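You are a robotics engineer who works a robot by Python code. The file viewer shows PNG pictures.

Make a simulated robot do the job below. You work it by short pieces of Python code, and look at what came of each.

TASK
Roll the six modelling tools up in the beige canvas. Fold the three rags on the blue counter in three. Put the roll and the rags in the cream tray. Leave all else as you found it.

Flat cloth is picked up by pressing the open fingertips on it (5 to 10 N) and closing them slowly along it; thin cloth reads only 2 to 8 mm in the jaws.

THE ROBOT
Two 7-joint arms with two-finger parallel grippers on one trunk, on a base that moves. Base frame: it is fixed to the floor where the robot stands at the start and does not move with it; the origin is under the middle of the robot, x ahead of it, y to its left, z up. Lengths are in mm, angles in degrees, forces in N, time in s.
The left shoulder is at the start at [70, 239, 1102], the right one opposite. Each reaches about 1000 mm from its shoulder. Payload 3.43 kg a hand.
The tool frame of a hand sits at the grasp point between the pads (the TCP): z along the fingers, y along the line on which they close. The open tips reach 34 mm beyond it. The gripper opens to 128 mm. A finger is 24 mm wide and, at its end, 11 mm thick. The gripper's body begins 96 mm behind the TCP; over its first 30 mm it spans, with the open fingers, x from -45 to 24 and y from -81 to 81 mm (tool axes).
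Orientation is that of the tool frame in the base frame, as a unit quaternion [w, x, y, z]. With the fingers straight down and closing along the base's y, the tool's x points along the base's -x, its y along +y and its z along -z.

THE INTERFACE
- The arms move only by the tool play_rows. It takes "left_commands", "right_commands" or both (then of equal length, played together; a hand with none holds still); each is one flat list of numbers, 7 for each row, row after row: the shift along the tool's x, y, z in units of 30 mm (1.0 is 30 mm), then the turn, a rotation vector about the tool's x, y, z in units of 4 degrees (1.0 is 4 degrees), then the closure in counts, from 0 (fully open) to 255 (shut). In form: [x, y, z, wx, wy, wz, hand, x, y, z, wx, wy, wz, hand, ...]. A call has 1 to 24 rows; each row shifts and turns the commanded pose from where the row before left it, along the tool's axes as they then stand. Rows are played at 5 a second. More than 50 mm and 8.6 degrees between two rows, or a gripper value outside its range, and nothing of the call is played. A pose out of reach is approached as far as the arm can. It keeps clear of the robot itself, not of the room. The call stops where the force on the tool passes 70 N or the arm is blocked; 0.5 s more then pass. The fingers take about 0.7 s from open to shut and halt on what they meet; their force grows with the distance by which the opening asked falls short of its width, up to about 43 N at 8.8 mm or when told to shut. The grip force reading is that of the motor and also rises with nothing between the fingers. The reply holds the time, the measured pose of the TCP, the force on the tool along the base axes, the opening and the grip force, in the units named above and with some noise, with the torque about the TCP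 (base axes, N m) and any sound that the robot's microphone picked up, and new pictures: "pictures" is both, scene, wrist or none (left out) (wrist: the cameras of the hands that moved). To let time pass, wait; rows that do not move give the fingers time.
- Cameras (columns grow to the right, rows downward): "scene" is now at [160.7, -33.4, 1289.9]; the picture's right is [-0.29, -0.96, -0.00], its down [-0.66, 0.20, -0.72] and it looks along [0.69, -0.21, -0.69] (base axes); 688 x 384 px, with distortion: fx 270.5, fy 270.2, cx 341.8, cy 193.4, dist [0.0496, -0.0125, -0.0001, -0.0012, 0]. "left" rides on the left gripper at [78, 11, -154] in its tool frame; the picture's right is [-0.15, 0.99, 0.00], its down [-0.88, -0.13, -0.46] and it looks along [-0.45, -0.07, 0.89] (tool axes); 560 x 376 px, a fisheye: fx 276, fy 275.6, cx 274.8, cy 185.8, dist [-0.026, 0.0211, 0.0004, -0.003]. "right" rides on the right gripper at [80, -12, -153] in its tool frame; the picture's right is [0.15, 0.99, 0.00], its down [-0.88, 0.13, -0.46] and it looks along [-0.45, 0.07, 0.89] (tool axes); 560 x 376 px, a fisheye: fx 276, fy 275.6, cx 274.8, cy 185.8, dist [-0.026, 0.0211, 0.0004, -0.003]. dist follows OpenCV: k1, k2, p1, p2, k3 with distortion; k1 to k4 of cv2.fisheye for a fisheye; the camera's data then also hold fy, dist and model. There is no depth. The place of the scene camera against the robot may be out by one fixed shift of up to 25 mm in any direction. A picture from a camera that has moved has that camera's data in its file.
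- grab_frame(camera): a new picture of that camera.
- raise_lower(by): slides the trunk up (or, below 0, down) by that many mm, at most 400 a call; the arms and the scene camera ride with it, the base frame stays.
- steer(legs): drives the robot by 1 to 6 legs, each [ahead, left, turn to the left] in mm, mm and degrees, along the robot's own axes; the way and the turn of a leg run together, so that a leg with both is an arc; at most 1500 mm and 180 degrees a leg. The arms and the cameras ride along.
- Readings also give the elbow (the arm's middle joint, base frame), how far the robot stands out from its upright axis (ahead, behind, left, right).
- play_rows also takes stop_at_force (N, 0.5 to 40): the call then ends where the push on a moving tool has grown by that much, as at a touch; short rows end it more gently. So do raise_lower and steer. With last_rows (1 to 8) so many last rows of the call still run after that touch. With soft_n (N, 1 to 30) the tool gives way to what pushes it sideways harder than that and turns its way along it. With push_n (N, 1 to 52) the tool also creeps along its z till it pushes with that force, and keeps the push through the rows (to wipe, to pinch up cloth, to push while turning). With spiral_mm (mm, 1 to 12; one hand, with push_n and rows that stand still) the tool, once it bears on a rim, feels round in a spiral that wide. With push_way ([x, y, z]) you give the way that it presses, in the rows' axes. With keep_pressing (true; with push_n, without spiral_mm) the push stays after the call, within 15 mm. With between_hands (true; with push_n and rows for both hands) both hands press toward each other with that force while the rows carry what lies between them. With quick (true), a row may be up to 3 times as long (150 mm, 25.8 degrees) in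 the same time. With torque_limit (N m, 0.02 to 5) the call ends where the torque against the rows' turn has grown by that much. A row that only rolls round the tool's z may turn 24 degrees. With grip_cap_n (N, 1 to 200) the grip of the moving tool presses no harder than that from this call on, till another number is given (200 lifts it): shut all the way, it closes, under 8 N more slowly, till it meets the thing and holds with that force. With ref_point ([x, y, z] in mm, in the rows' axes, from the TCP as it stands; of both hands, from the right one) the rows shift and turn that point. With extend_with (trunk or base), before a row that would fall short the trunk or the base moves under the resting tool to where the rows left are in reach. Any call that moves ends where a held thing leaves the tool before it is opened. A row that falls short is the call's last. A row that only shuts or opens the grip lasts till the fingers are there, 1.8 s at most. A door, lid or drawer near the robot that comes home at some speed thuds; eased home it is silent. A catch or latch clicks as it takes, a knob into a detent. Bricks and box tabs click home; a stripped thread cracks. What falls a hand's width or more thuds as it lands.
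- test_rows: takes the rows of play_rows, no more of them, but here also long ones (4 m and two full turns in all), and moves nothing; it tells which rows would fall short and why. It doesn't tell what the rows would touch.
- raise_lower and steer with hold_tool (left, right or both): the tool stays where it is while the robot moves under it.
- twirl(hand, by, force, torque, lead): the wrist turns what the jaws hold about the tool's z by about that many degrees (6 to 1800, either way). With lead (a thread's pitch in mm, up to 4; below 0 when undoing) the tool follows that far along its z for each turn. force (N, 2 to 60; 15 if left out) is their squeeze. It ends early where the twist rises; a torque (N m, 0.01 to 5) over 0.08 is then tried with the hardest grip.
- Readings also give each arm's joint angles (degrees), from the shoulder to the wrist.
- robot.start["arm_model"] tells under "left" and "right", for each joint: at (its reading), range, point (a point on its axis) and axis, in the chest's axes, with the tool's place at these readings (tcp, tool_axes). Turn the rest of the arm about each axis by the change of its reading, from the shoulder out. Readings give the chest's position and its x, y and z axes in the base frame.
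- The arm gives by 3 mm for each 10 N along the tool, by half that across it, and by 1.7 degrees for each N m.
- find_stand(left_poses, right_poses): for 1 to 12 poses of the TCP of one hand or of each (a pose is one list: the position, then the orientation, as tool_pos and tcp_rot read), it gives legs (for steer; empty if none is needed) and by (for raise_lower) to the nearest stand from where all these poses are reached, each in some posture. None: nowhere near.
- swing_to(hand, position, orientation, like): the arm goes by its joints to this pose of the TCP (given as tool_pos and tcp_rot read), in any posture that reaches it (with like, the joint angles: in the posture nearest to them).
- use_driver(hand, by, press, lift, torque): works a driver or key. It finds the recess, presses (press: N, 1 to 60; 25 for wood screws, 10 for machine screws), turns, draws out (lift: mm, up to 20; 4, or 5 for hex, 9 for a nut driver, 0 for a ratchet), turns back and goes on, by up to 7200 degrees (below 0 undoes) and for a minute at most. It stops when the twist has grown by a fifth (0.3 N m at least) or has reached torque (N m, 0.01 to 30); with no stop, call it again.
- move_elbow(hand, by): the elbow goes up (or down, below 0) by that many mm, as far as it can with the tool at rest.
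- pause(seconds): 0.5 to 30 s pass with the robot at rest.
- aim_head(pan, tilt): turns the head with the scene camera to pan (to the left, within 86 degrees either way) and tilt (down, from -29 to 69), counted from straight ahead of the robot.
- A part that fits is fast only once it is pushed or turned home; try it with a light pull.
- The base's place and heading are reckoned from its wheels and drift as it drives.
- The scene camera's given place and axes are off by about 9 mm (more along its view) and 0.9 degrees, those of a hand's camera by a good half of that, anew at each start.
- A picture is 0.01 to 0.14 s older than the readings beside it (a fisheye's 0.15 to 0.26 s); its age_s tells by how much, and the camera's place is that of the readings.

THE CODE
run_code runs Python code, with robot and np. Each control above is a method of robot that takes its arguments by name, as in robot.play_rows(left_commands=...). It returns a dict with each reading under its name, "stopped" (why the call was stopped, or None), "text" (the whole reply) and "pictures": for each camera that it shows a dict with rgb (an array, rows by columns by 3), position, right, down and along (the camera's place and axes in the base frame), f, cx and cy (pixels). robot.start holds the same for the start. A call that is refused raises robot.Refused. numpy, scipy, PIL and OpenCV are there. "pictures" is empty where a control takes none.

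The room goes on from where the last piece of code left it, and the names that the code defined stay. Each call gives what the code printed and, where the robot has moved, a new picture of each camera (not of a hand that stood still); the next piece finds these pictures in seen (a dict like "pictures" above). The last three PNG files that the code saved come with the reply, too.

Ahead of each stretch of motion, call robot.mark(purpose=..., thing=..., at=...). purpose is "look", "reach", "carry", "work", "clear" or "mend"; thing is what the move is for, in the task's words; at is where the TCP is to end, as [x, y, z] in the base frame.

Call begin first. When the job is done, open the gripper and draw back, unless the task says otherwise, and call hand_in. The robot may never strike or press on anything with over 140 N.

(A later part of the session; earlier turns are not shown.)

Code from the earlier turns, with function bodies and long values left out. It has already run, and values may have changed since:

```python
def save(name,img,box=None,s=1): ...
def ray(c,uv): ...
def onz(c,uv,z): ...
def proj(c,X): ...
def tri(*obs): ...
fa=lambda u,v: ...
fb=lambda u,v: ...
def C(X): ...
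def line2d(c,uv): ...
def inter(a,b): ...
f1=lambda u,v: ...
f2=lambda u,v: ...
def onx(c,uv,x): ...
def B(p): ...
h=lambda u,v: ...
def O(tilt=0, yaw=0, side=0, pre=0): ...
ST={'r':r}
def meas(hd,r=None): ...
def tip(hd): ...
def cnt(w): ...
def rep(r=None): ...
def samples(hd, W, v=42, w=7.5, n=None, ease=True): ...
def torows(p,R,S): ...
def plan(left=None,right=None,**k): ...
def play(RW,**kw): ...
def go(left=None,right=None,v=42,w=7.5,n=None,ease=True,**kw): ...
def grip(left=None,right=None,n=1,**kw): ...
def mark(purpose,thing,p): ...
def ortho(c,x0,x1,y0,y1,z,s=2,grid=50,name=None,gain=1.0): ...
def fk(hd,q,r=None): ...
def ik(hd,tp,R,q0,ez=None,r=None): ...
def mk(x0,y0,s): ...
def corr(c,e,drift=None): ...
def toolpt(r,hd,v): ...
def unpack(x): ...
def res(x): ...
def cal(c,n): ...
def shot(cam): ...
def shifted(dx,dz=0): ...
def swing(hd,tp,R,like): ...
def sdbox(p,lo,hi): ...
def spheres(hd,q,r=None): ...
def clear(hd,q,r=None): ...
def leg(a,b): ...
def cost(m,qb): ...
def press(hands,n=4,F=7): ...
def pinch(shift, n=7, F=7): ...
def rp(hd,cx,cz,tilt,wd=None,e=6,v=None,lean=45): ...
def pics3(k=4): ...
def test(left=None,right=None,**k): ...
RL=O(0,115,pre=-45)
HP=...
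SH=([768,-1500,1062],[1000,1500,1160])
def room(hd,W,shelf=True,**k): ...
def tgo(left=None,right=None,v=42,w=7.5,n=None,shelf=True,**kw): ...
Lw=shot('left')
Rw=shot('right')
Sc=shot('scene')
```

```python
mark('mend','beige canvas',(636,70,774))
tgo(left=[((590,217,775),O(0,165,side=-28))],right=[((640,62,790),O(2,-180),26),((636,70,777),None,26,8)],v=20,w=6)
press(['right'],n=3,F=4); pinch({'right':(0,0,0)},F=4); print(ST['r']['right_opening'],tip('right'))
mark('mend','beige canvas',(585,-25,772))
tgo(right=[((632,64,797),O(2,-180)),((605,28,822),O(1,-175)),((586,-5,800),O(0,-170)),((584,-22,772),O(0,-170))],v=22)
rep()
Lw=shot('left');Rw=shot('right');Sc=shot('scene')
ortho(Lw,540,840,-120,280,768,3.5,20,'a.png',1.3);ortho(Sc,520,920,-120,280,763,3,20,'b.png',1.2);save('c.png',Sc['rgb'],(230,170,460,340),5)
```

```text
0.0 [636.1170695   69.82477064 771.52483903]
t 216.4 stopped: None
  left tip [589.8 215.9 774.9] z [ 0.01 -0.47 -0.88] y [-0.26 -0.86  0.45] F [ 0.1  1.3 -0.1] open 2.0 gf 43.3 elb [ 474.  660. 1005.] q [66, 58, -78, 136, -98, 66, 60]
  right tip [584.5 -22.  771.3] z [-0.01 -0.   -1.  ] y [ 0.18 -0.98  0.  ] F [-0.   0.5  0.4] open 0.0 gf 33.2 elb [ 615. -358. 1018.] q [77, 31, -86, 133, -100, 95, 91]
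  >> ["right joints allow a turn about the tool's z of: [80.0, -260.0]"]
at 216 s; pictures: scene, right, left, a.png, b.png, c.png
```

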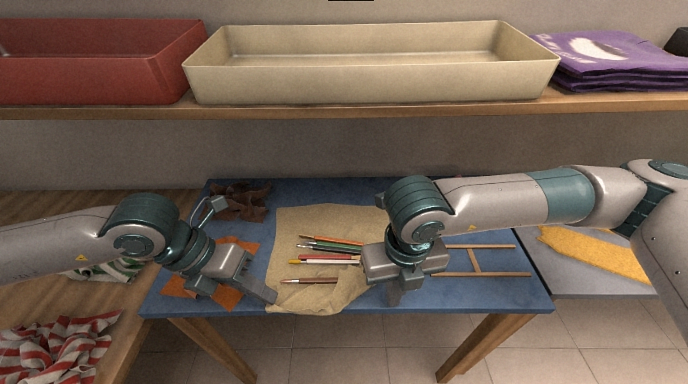

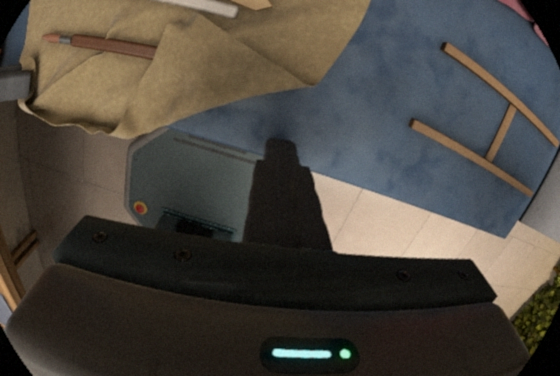

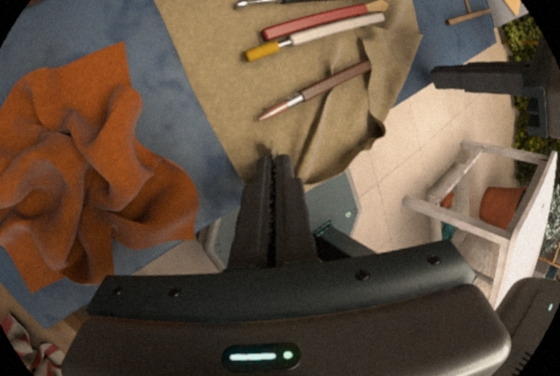

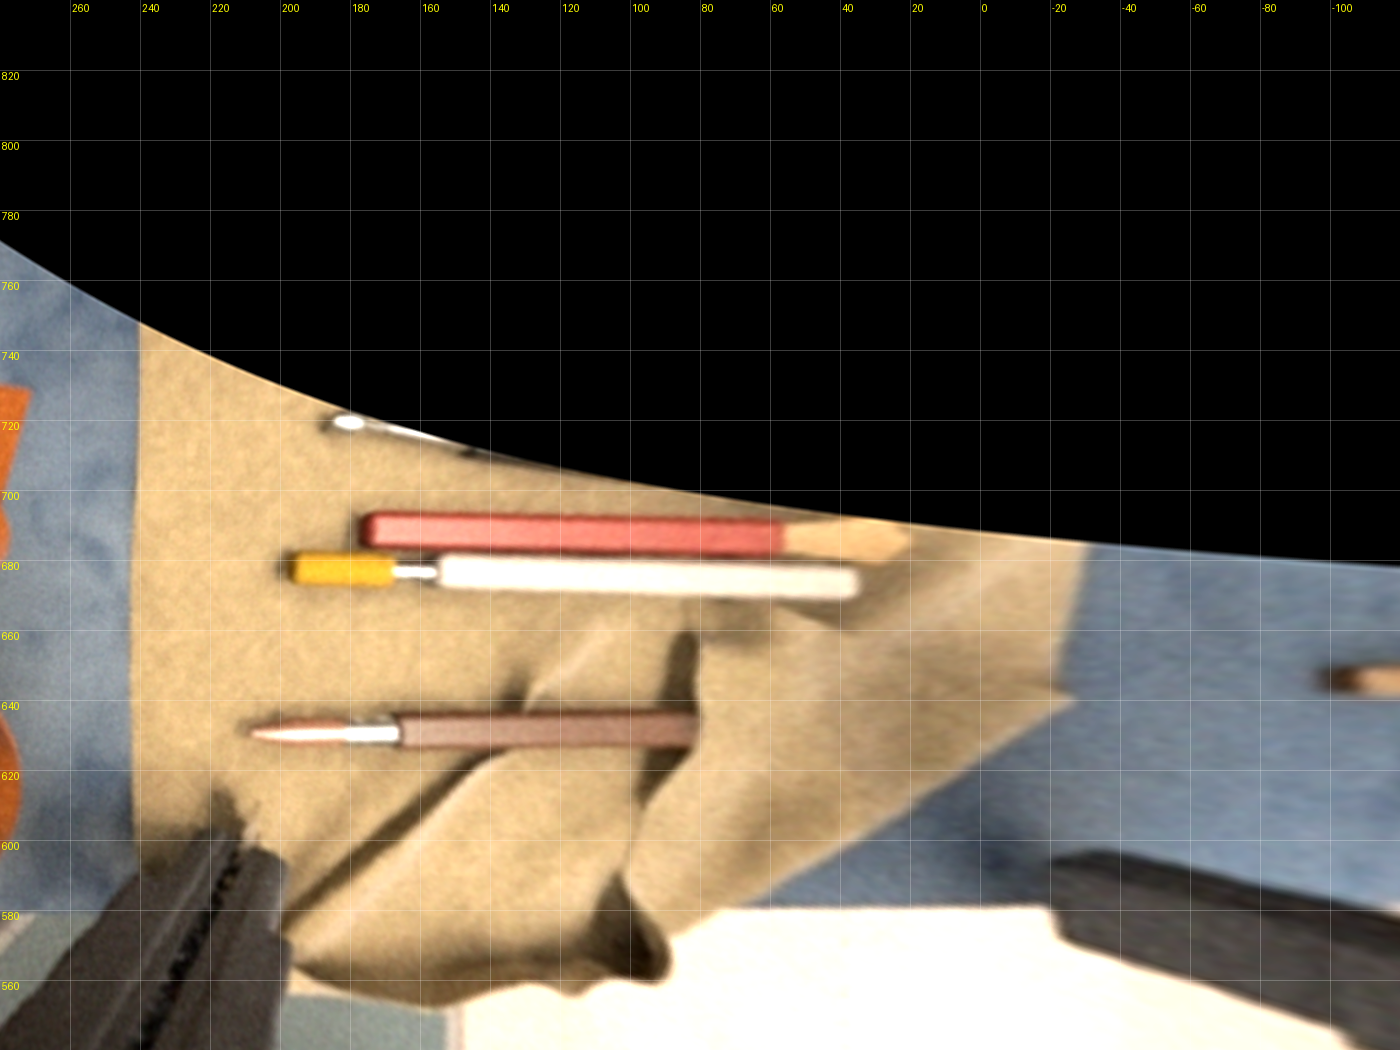

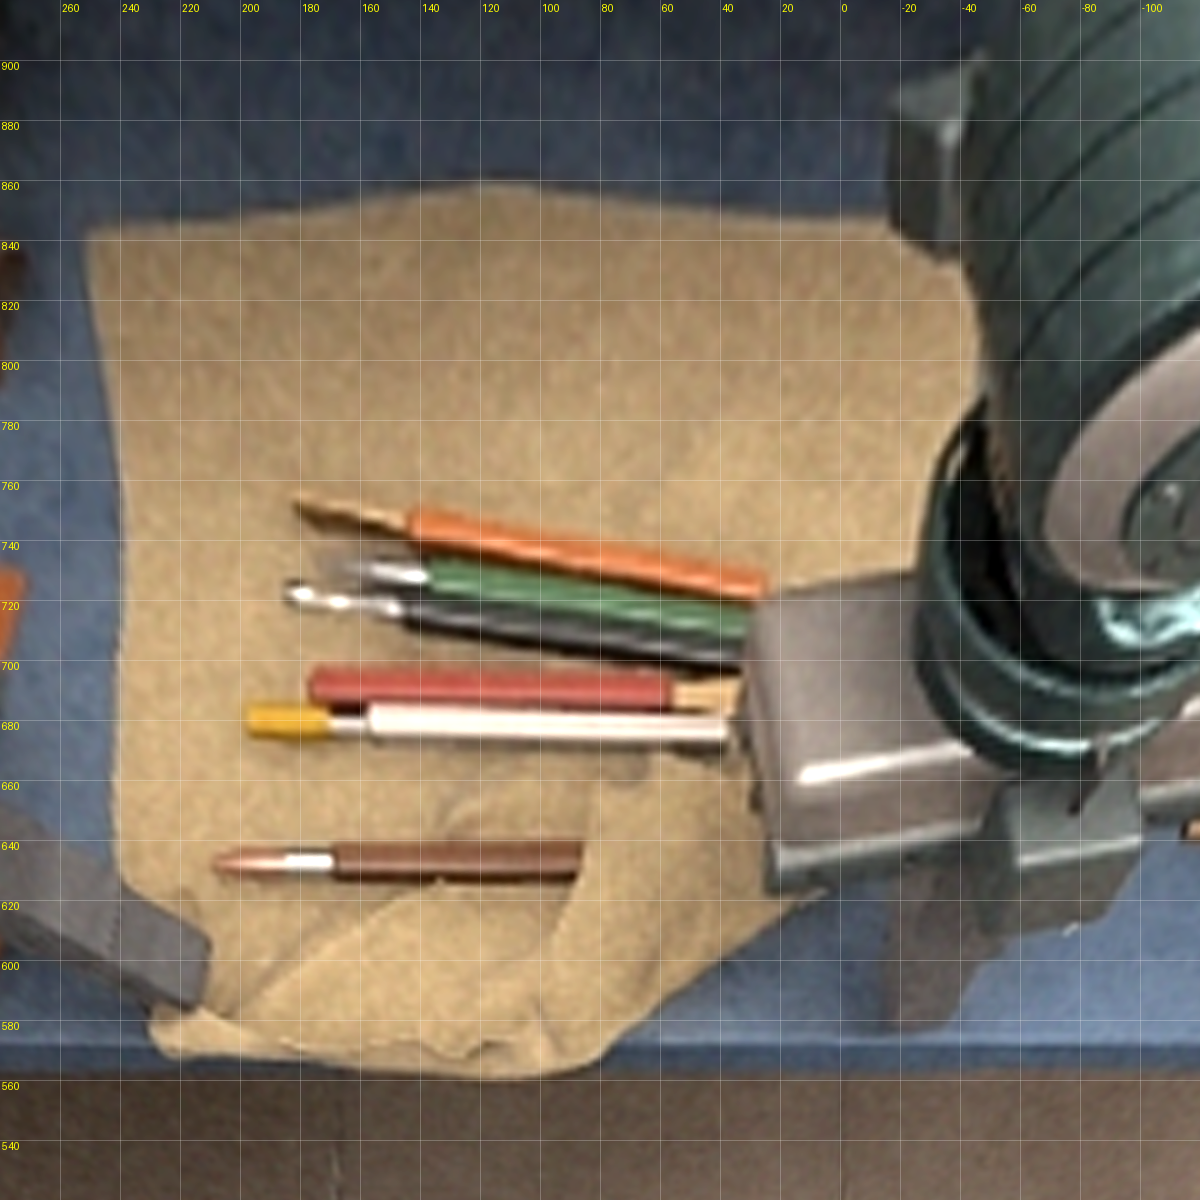

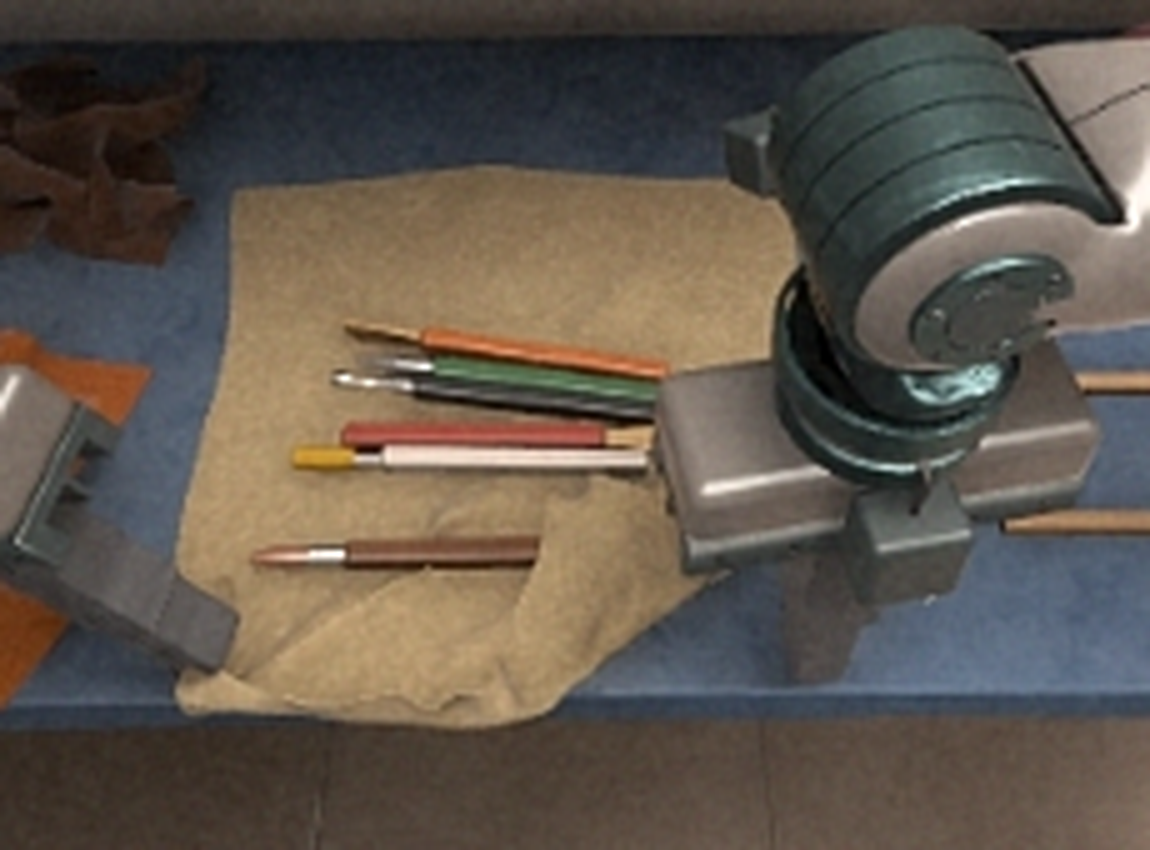

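```python
mark('mend','beige canvas',(651,54,763))
go(right=[((605,5,795),O(1,-175),20),((645,48,793),O(2,-180),30),((652,54,775),None,30,12),((652,54,766),None,30,6)],v=30)
press(['right'],n=3,F=6); print(tip('right'),ST['r']['right_force']); pinch({'right':(0,0,0)},F=6); o=ST['r']['right_opening']; print(o,tip('right'))
if o>0.8: go(right=[((648,50,785),),((634,38,805),)],v=14)
rep()
Lw=shot('left');Rw=shot('right');Sc=shot('scene')
save('a.png',Lw['rgb'],(250,0,480,170),5);save('b.png',Rw['rgb'],(100,40,420,260),4);save('c.png',Sc['rgb'],(230,170,460,340),5)
```

```text
[651.96830172  53.70694164 763.32229586] [0.7, 0.7, 2.2]
2.3 [652.27500598  54.71629686 761.82480336]
t 228.9 stopped: None
  left tip [590.  215.6 775. ] z [ 0.01 -0.47 -0.88] y [-0.25 -0.86  0.45] F [ 0.5 -1.   0.6] open 2.0 gf 42.9 elb [ 474.  661. 1004.] q [66, 58, -78, 136, -98, 66, 60]
  right tip [633.8  37.5 803.3] z [ 0.04  0.   -1.  ] y [ 0. -1. -0.] F [-0.6  3.2 -1.2] open 2.3 gf 8.5 elb [ 644. -300. 1039.] q [81, 22, -84, 123, -98, 97, 99]
  >> ["right joints allow a turn about the tool's z of: [70.0, -270.0]"]
at 229 s; pictures: scene, right, a.png, b.png, c.png
```

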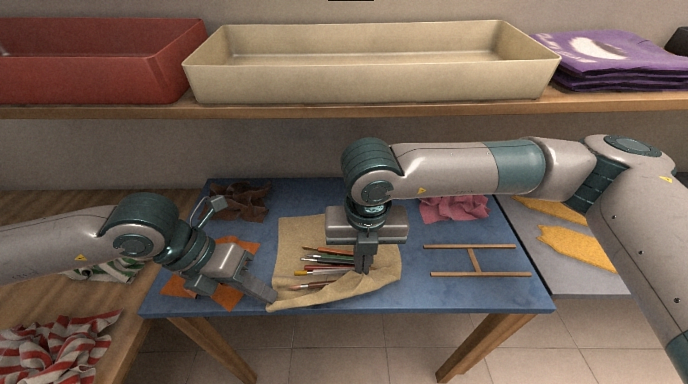

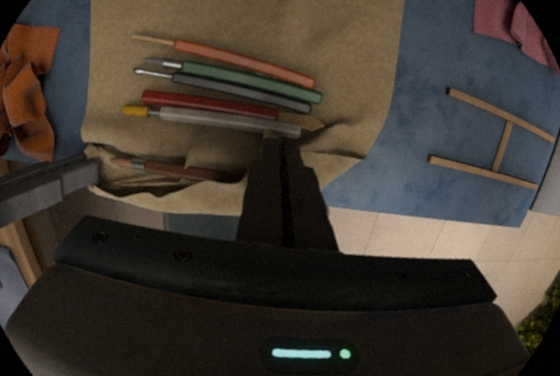

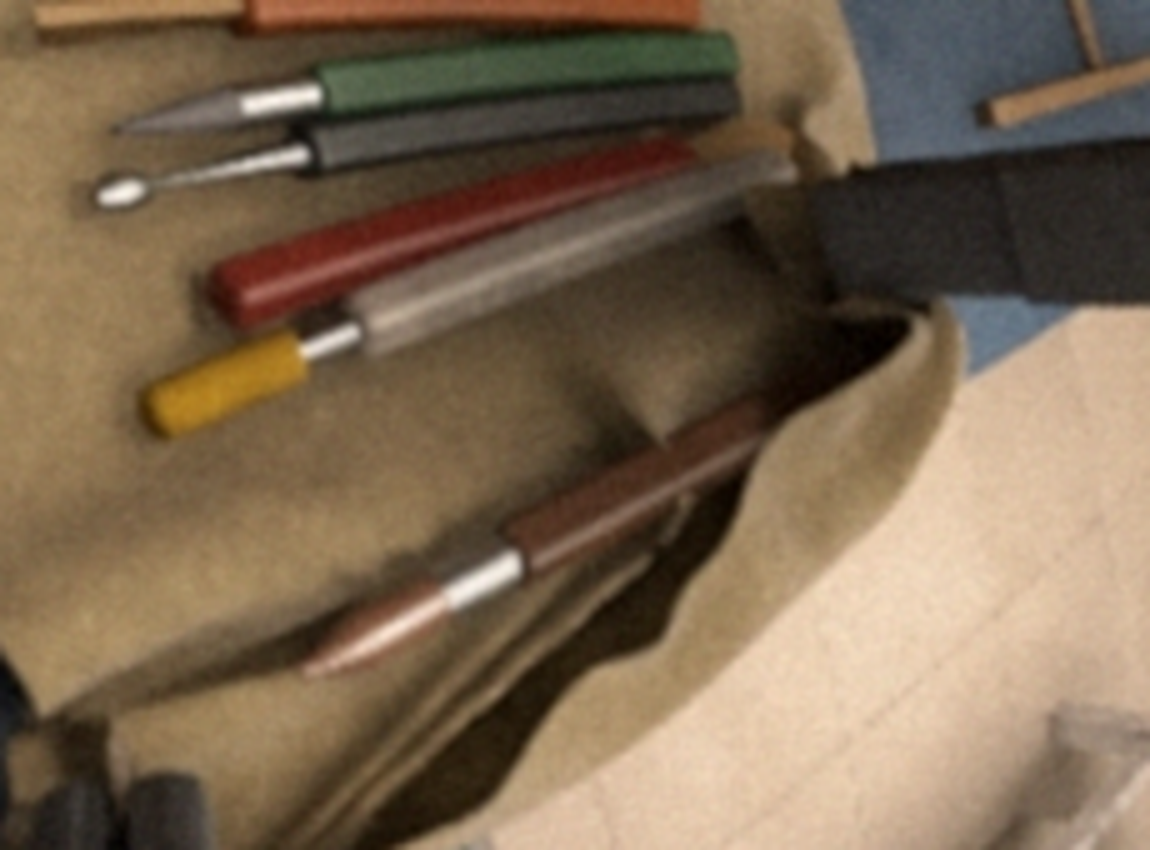

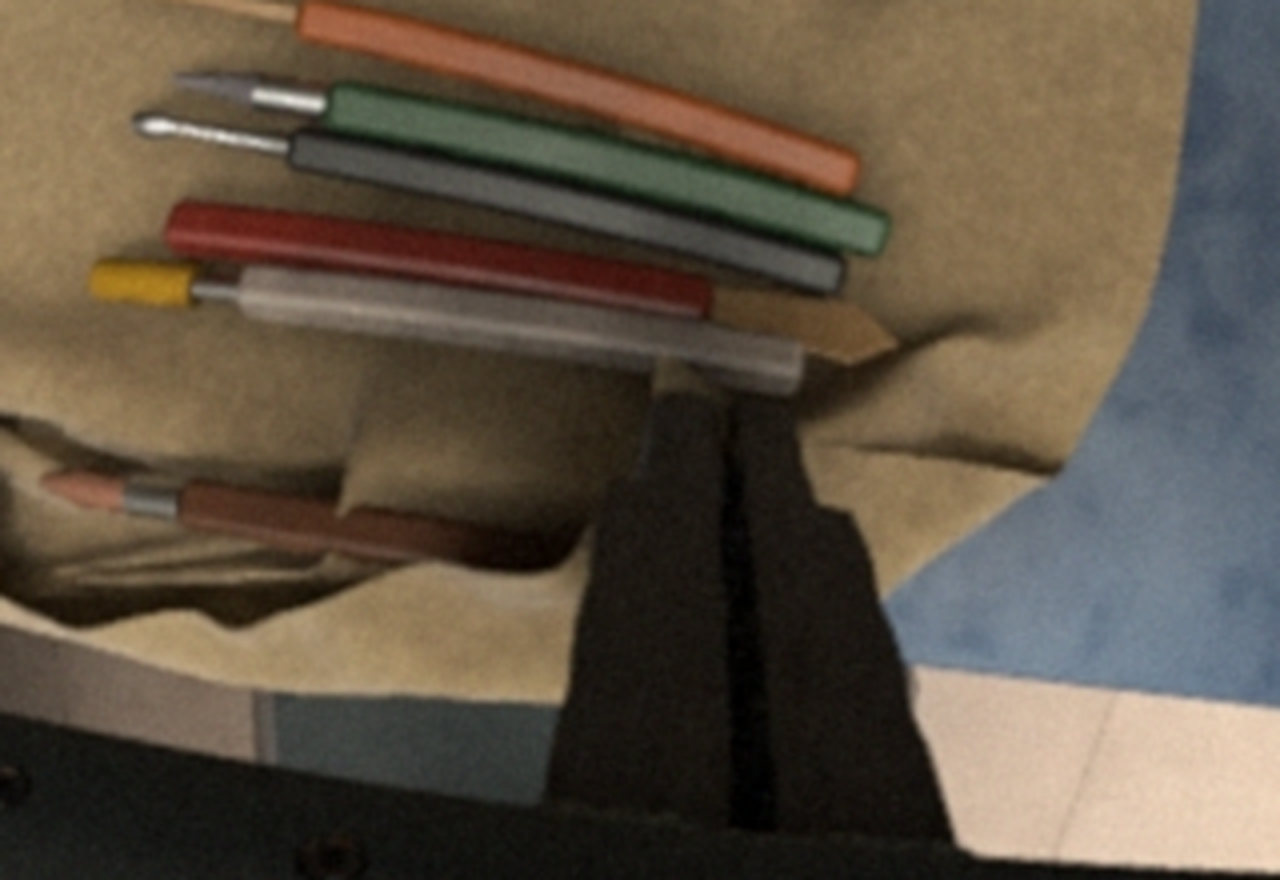

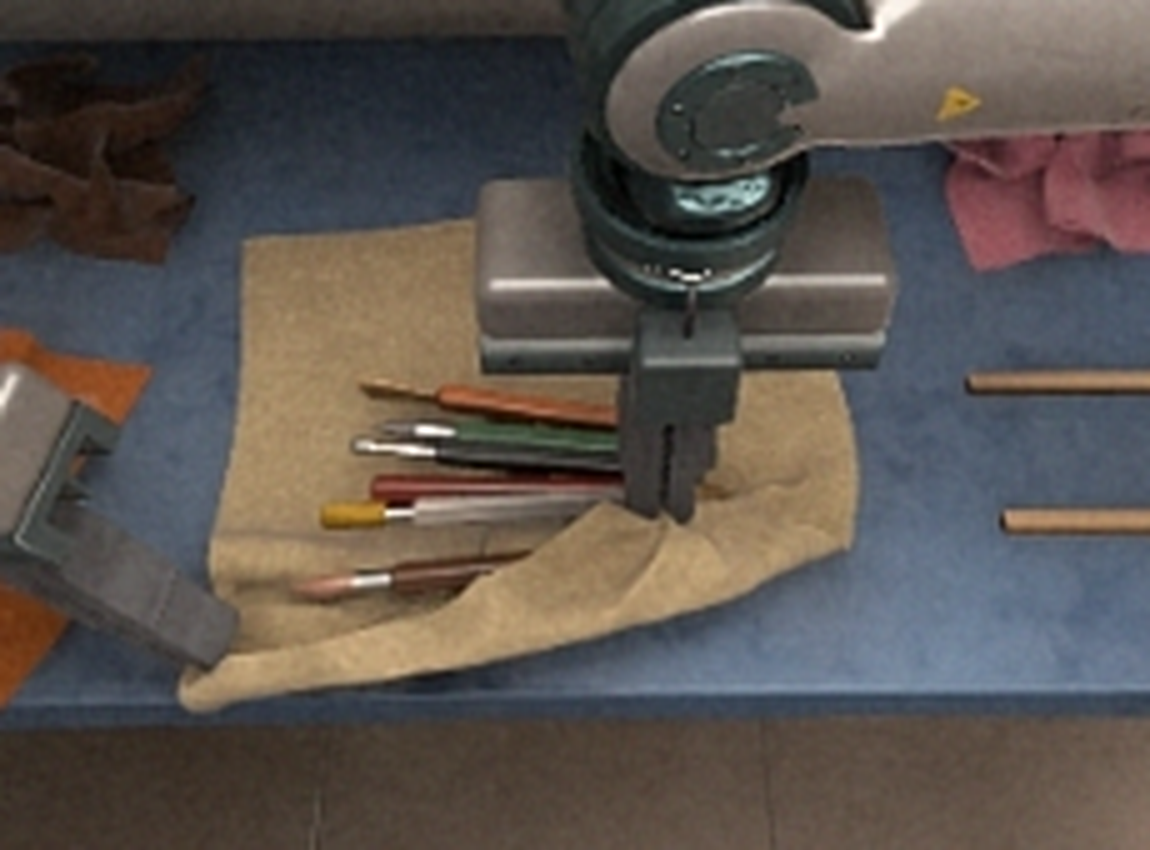

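```python
mark('mend','beige canvas',(634,45,768))
go(left=[((592,215,772),)],right=[((634,44,785),),((634,50,768),)],v=14)
grip(22,24)
mark('reach','modelling tools',(690,75,830))
go(left=[((592,228,795),None,26),((625,300,825),O(0,135,side=-12),36)],right=[((634,50,795),None,28),((665,45,825),O(5,-135),45),((690,50,825),O(7,-95),56)])
rep()
Lw=shot('left');Rw=shot('right');Sc=shot('scene')
ortho(Rw,560,860,-120,280,770,3.5,20,'a.png',1.3);ortho(Sc,520,880,-120,280,763,3,20,'b.png',1.2);ortho(Lw,560,860,-120,280,768,3.5,20,'c.png',1.3)
```

```text
t 239.7 stopped: None
  left tip [625.8 299.8 824.5] z [ 0.   -0.21 -0.98] y [-0.71 -0.69  0.15] F [-0.2  1.   0.2] open 34.7 gf 0.1 elb [ 486.  663. 1056.] q [78, 59, -77, 131, -89, 85, 26]
  right tip [690.1  50.6 820. ] z [ 0.12 -0.   -0.99] y [ 0.99 -0.09  0.12] F [-0.4  0.6  0.6] open 56.2 gf 0.1 elb [ 652. -288. 1080.] q [87, 21, -88, 116, -99, 93, 10]
  >> ["left joints allow a turn about the tool's z of: [190.0, -140.0]", "right joints allow a turn about the tool's z of: [160.0, -180.0]"]
at 240 s; pictures: scene, right, left, a.png, b.png, c.png
```

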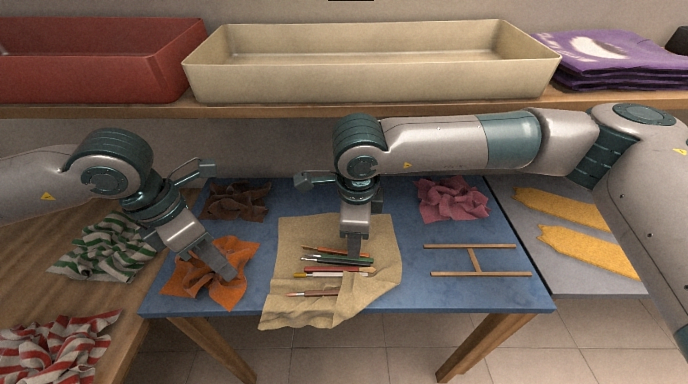

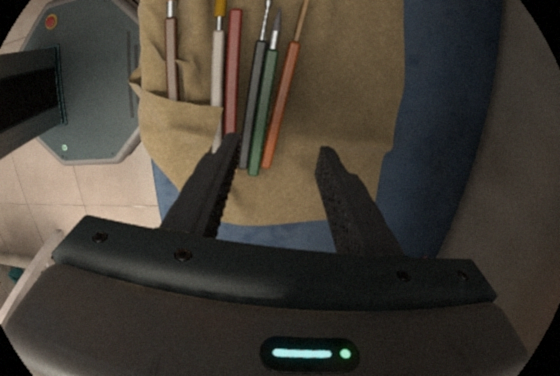

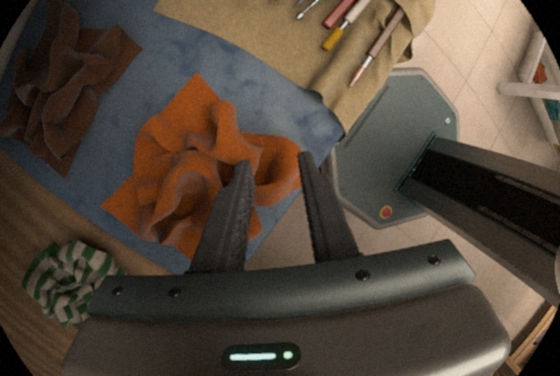

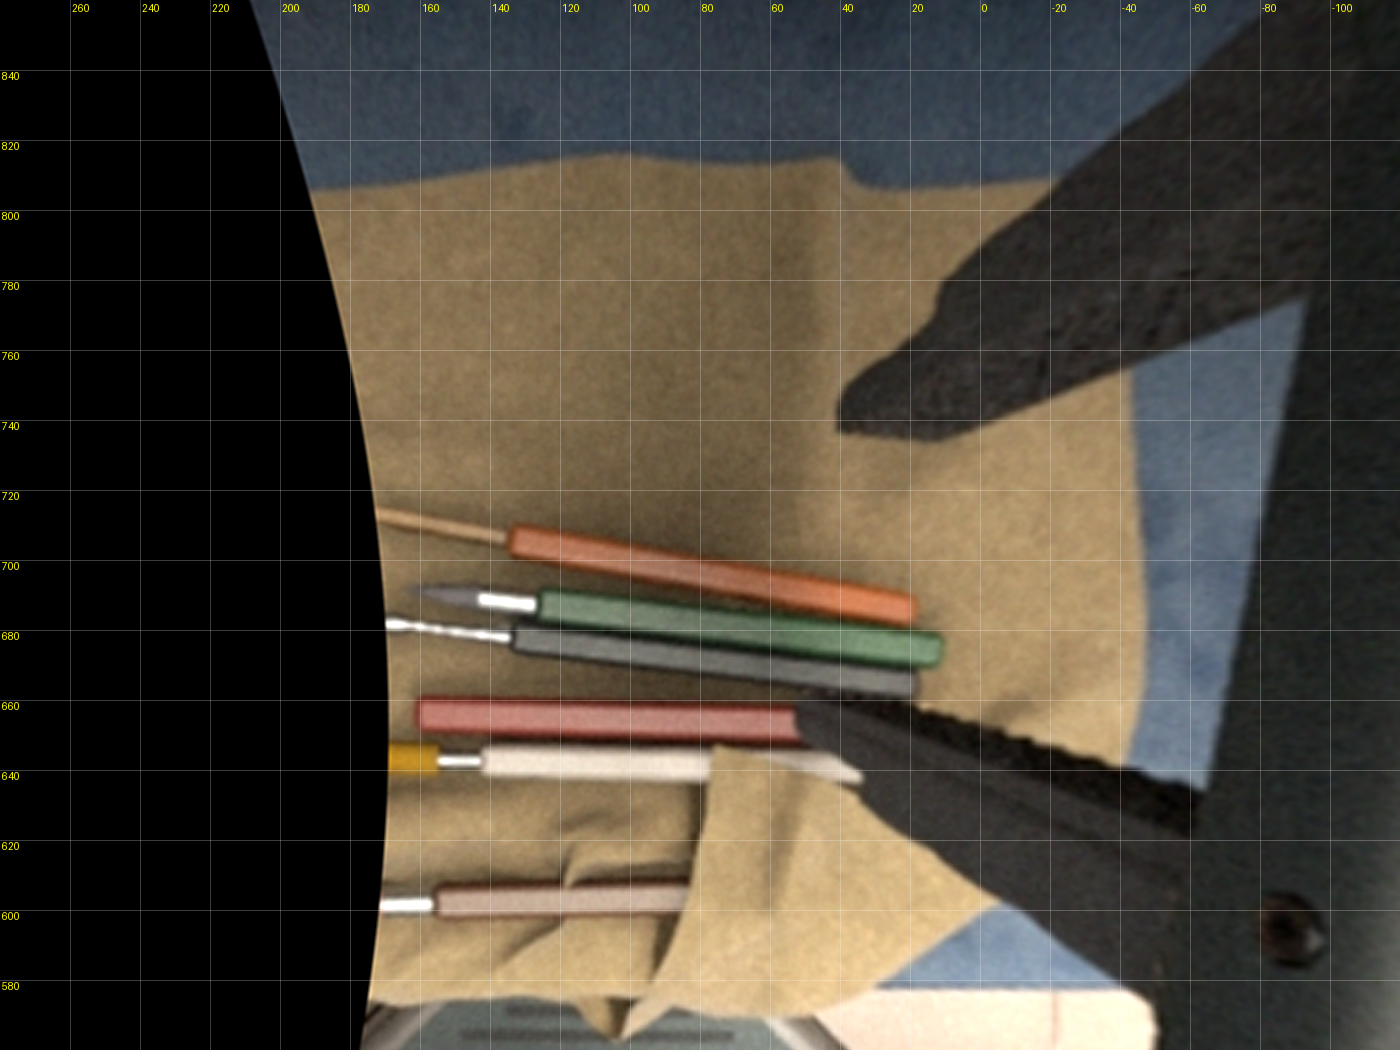

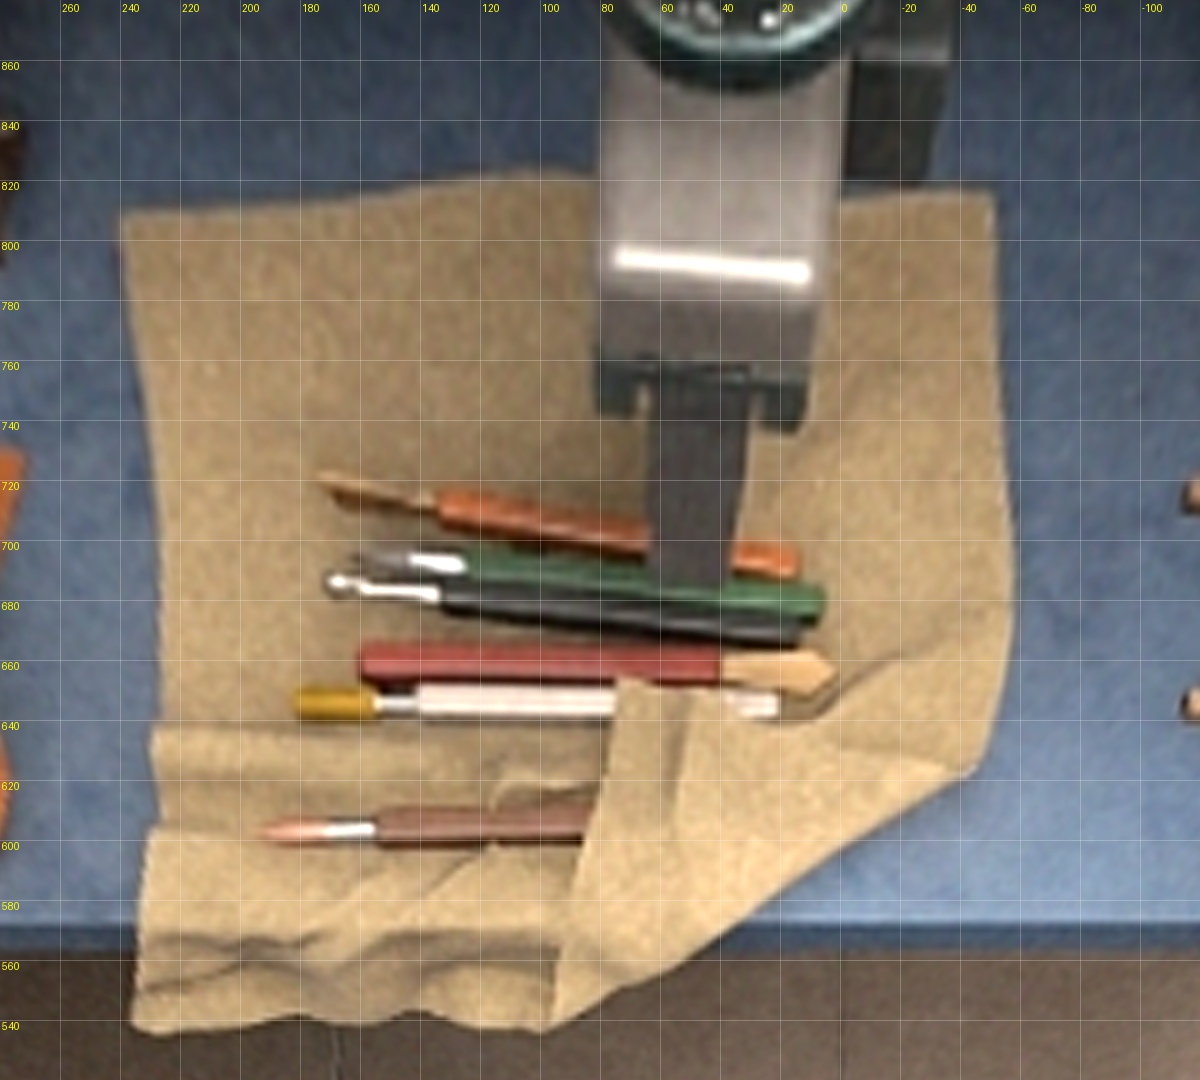

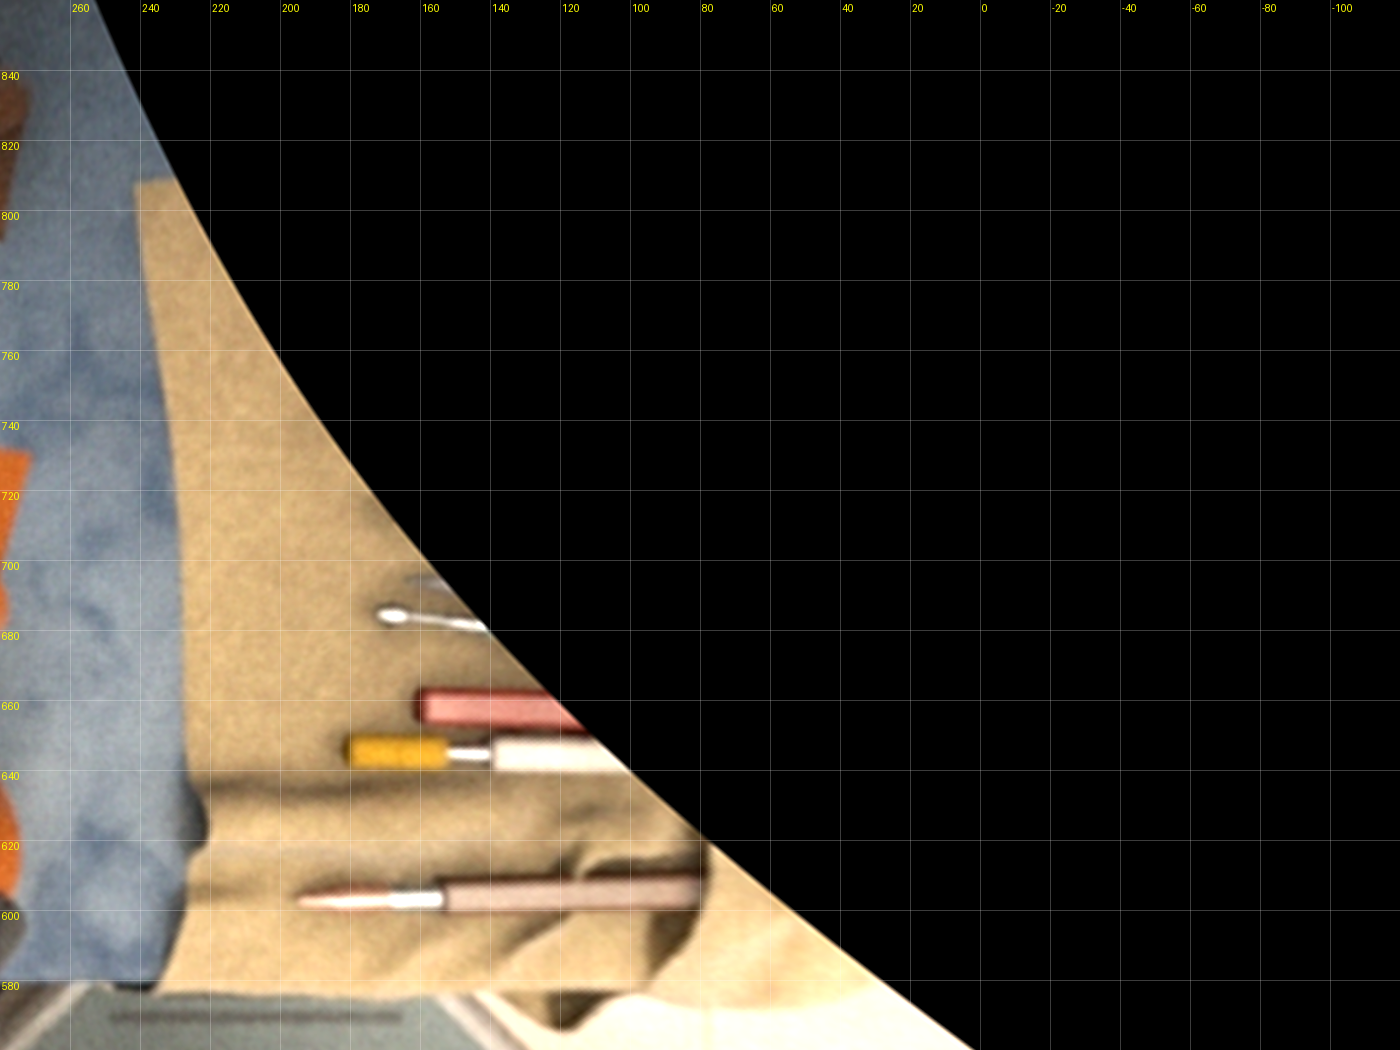

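```python
mark('reach','modelling tools',(645,167,771))
RW_=O(0,90,pre=-35)
tgo(left=[((640,205,812),O(0,100,pre=-32),28),((645,167,790),RW_,24),((645,167,771),RW_,24,9)],right=[((685,40,822),O(3,-90),60)],v=36)
rep()
Lw=shot('left'); save('a.png',Lw['rgb'],(170,40,390,260),4); ortho(Lw,560,760,0,240,768,4,20,'b.png',1.2)
```

```text
t 242.0 stopped: None
  left tip [644.2 166.7 771. ] z [-0.   -0.57 -0.82] y [-1.  0. -0.] F [0.7 1.3 0.6] open 25.0 gf 0.1 elb [505. 630. 984.] q [65, 52, -77, 126, -94, 60, -21]
  right tip [685.1  39.6 822.2] z [ 0.05  0.   -1.  ] y [1.   0.   0.05] F [-0.3  0.6  0.3] open 59.3 gf 0.1 elb [ 648. -299. 1081.] q [87, 22, -87, 115, -95, 93, 2]
  >> ["left joints allow a turn about the tool's z of: [150.0, -190.0]", "right joints allow a turn about the tool's z of: [170.0, -170.0]"]
at 242 s; pictures: scene, right, left, a.png, b.png
```

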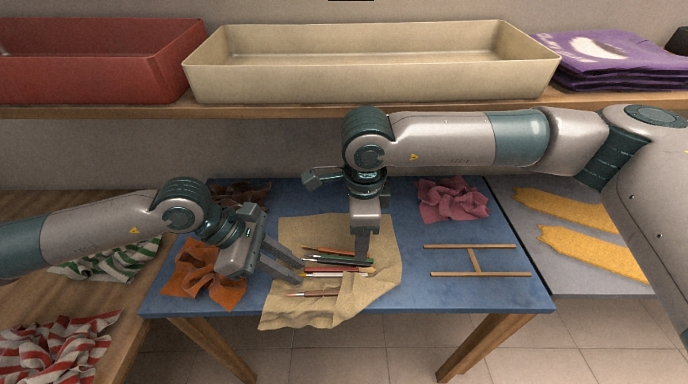

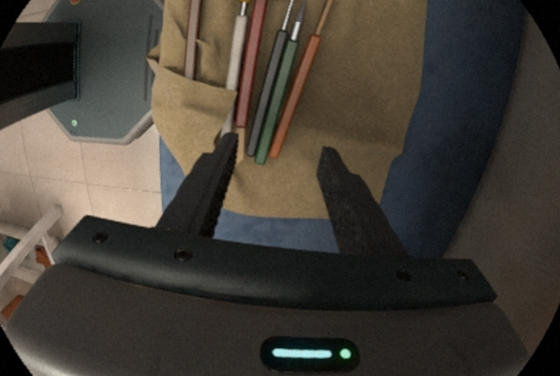

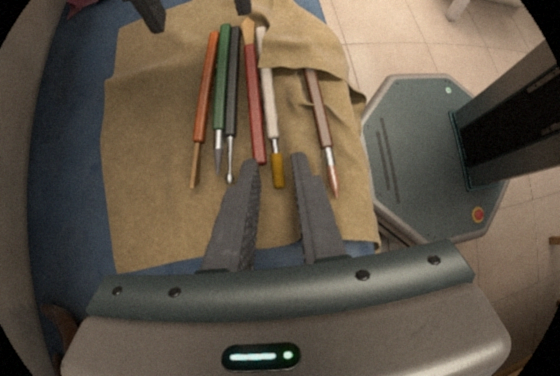

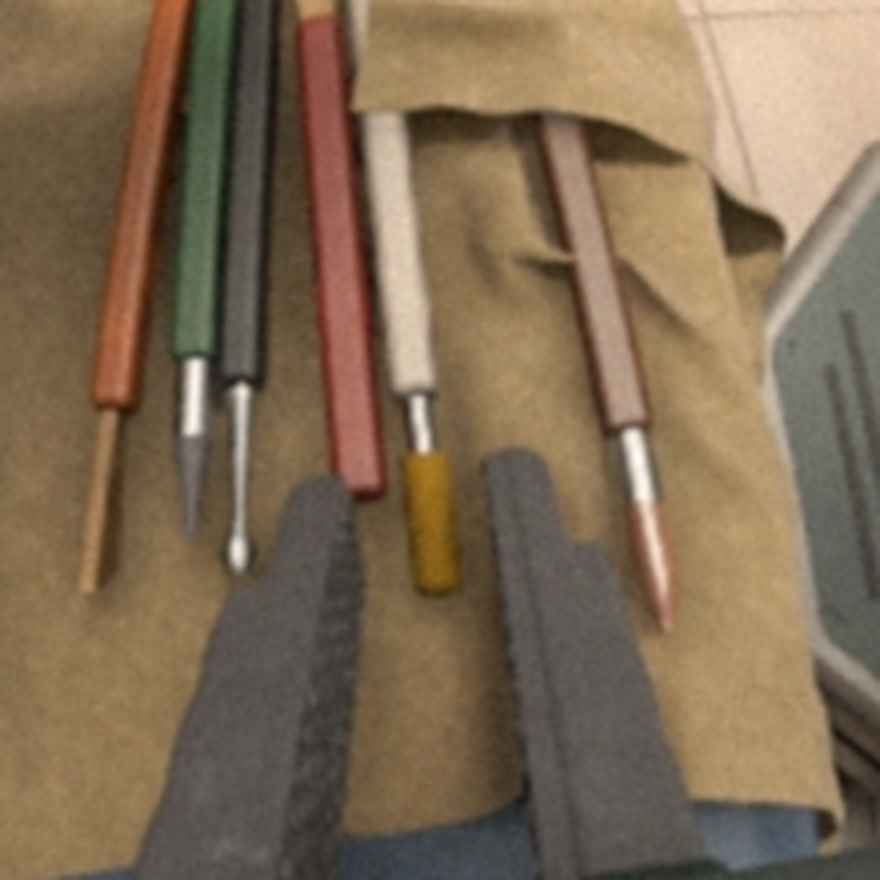

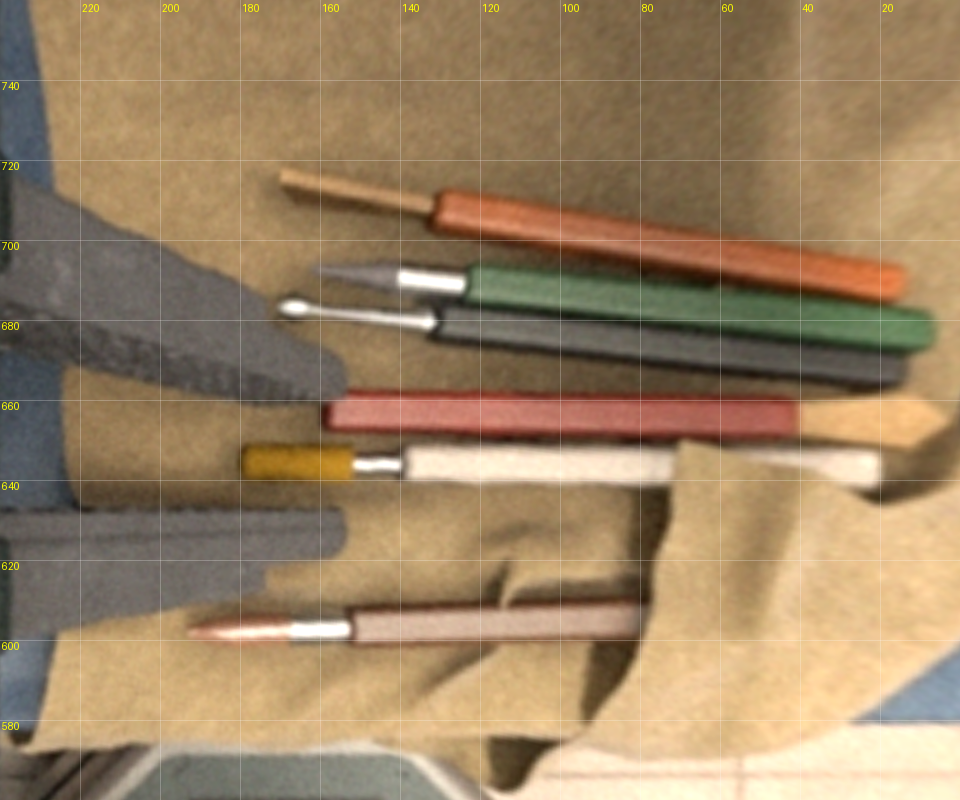

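```python
mark('carry','modelling tools',(650,250,810))
grip(left=0,n=2,grip_cap_n=14); o=ST['r']['left_opening']; print(o)
assert 5<o<14
go(left=[((645,185,783),),((648,235,800),),((650,270,815),)],v=22)
mark('reach','modelling tools',(679,102,765))
go(right=[((680,90,805),O(1,-92),66),((679,103,785),O(0,-93),66,14),((679,103,765),None,66,8)],v=30)
rep()
Rw=shot('right'); save('a.png',Rw['rgb'],(150,0,420,240),4); Sc=shot('scene'); save('c.png',Sc['rgb'],(230,170,460,340),5)
```

```text
8.6
t 247.2 stopped: None
  left tip [649.7 270.2 815.5] z [-0.01 -0.58 -0.82] y [-1.  0.  0.] F [-0.1  1.1  0.3] open 8.6 gf 20.6 elb [ 436.  688. 1026.] q [66, 65, -71, 124, -79, 64, -38]
  right tip [678.7 103.3 765.5] z [ 0. -0. -1.] y [ 1.   -0.05  0.  ] F [-0.2  0.5  0.6] open 65.1 gf 0.0 elb [ 660. -235. 1041.] q [82, 14, -90, 107, -98, 90, 6]
  >> ["right joints allow a turn about the tool's z of: [170.0, -170.0]"]
at 247 s; pictures: scene, right, left, a.png, c.png
```

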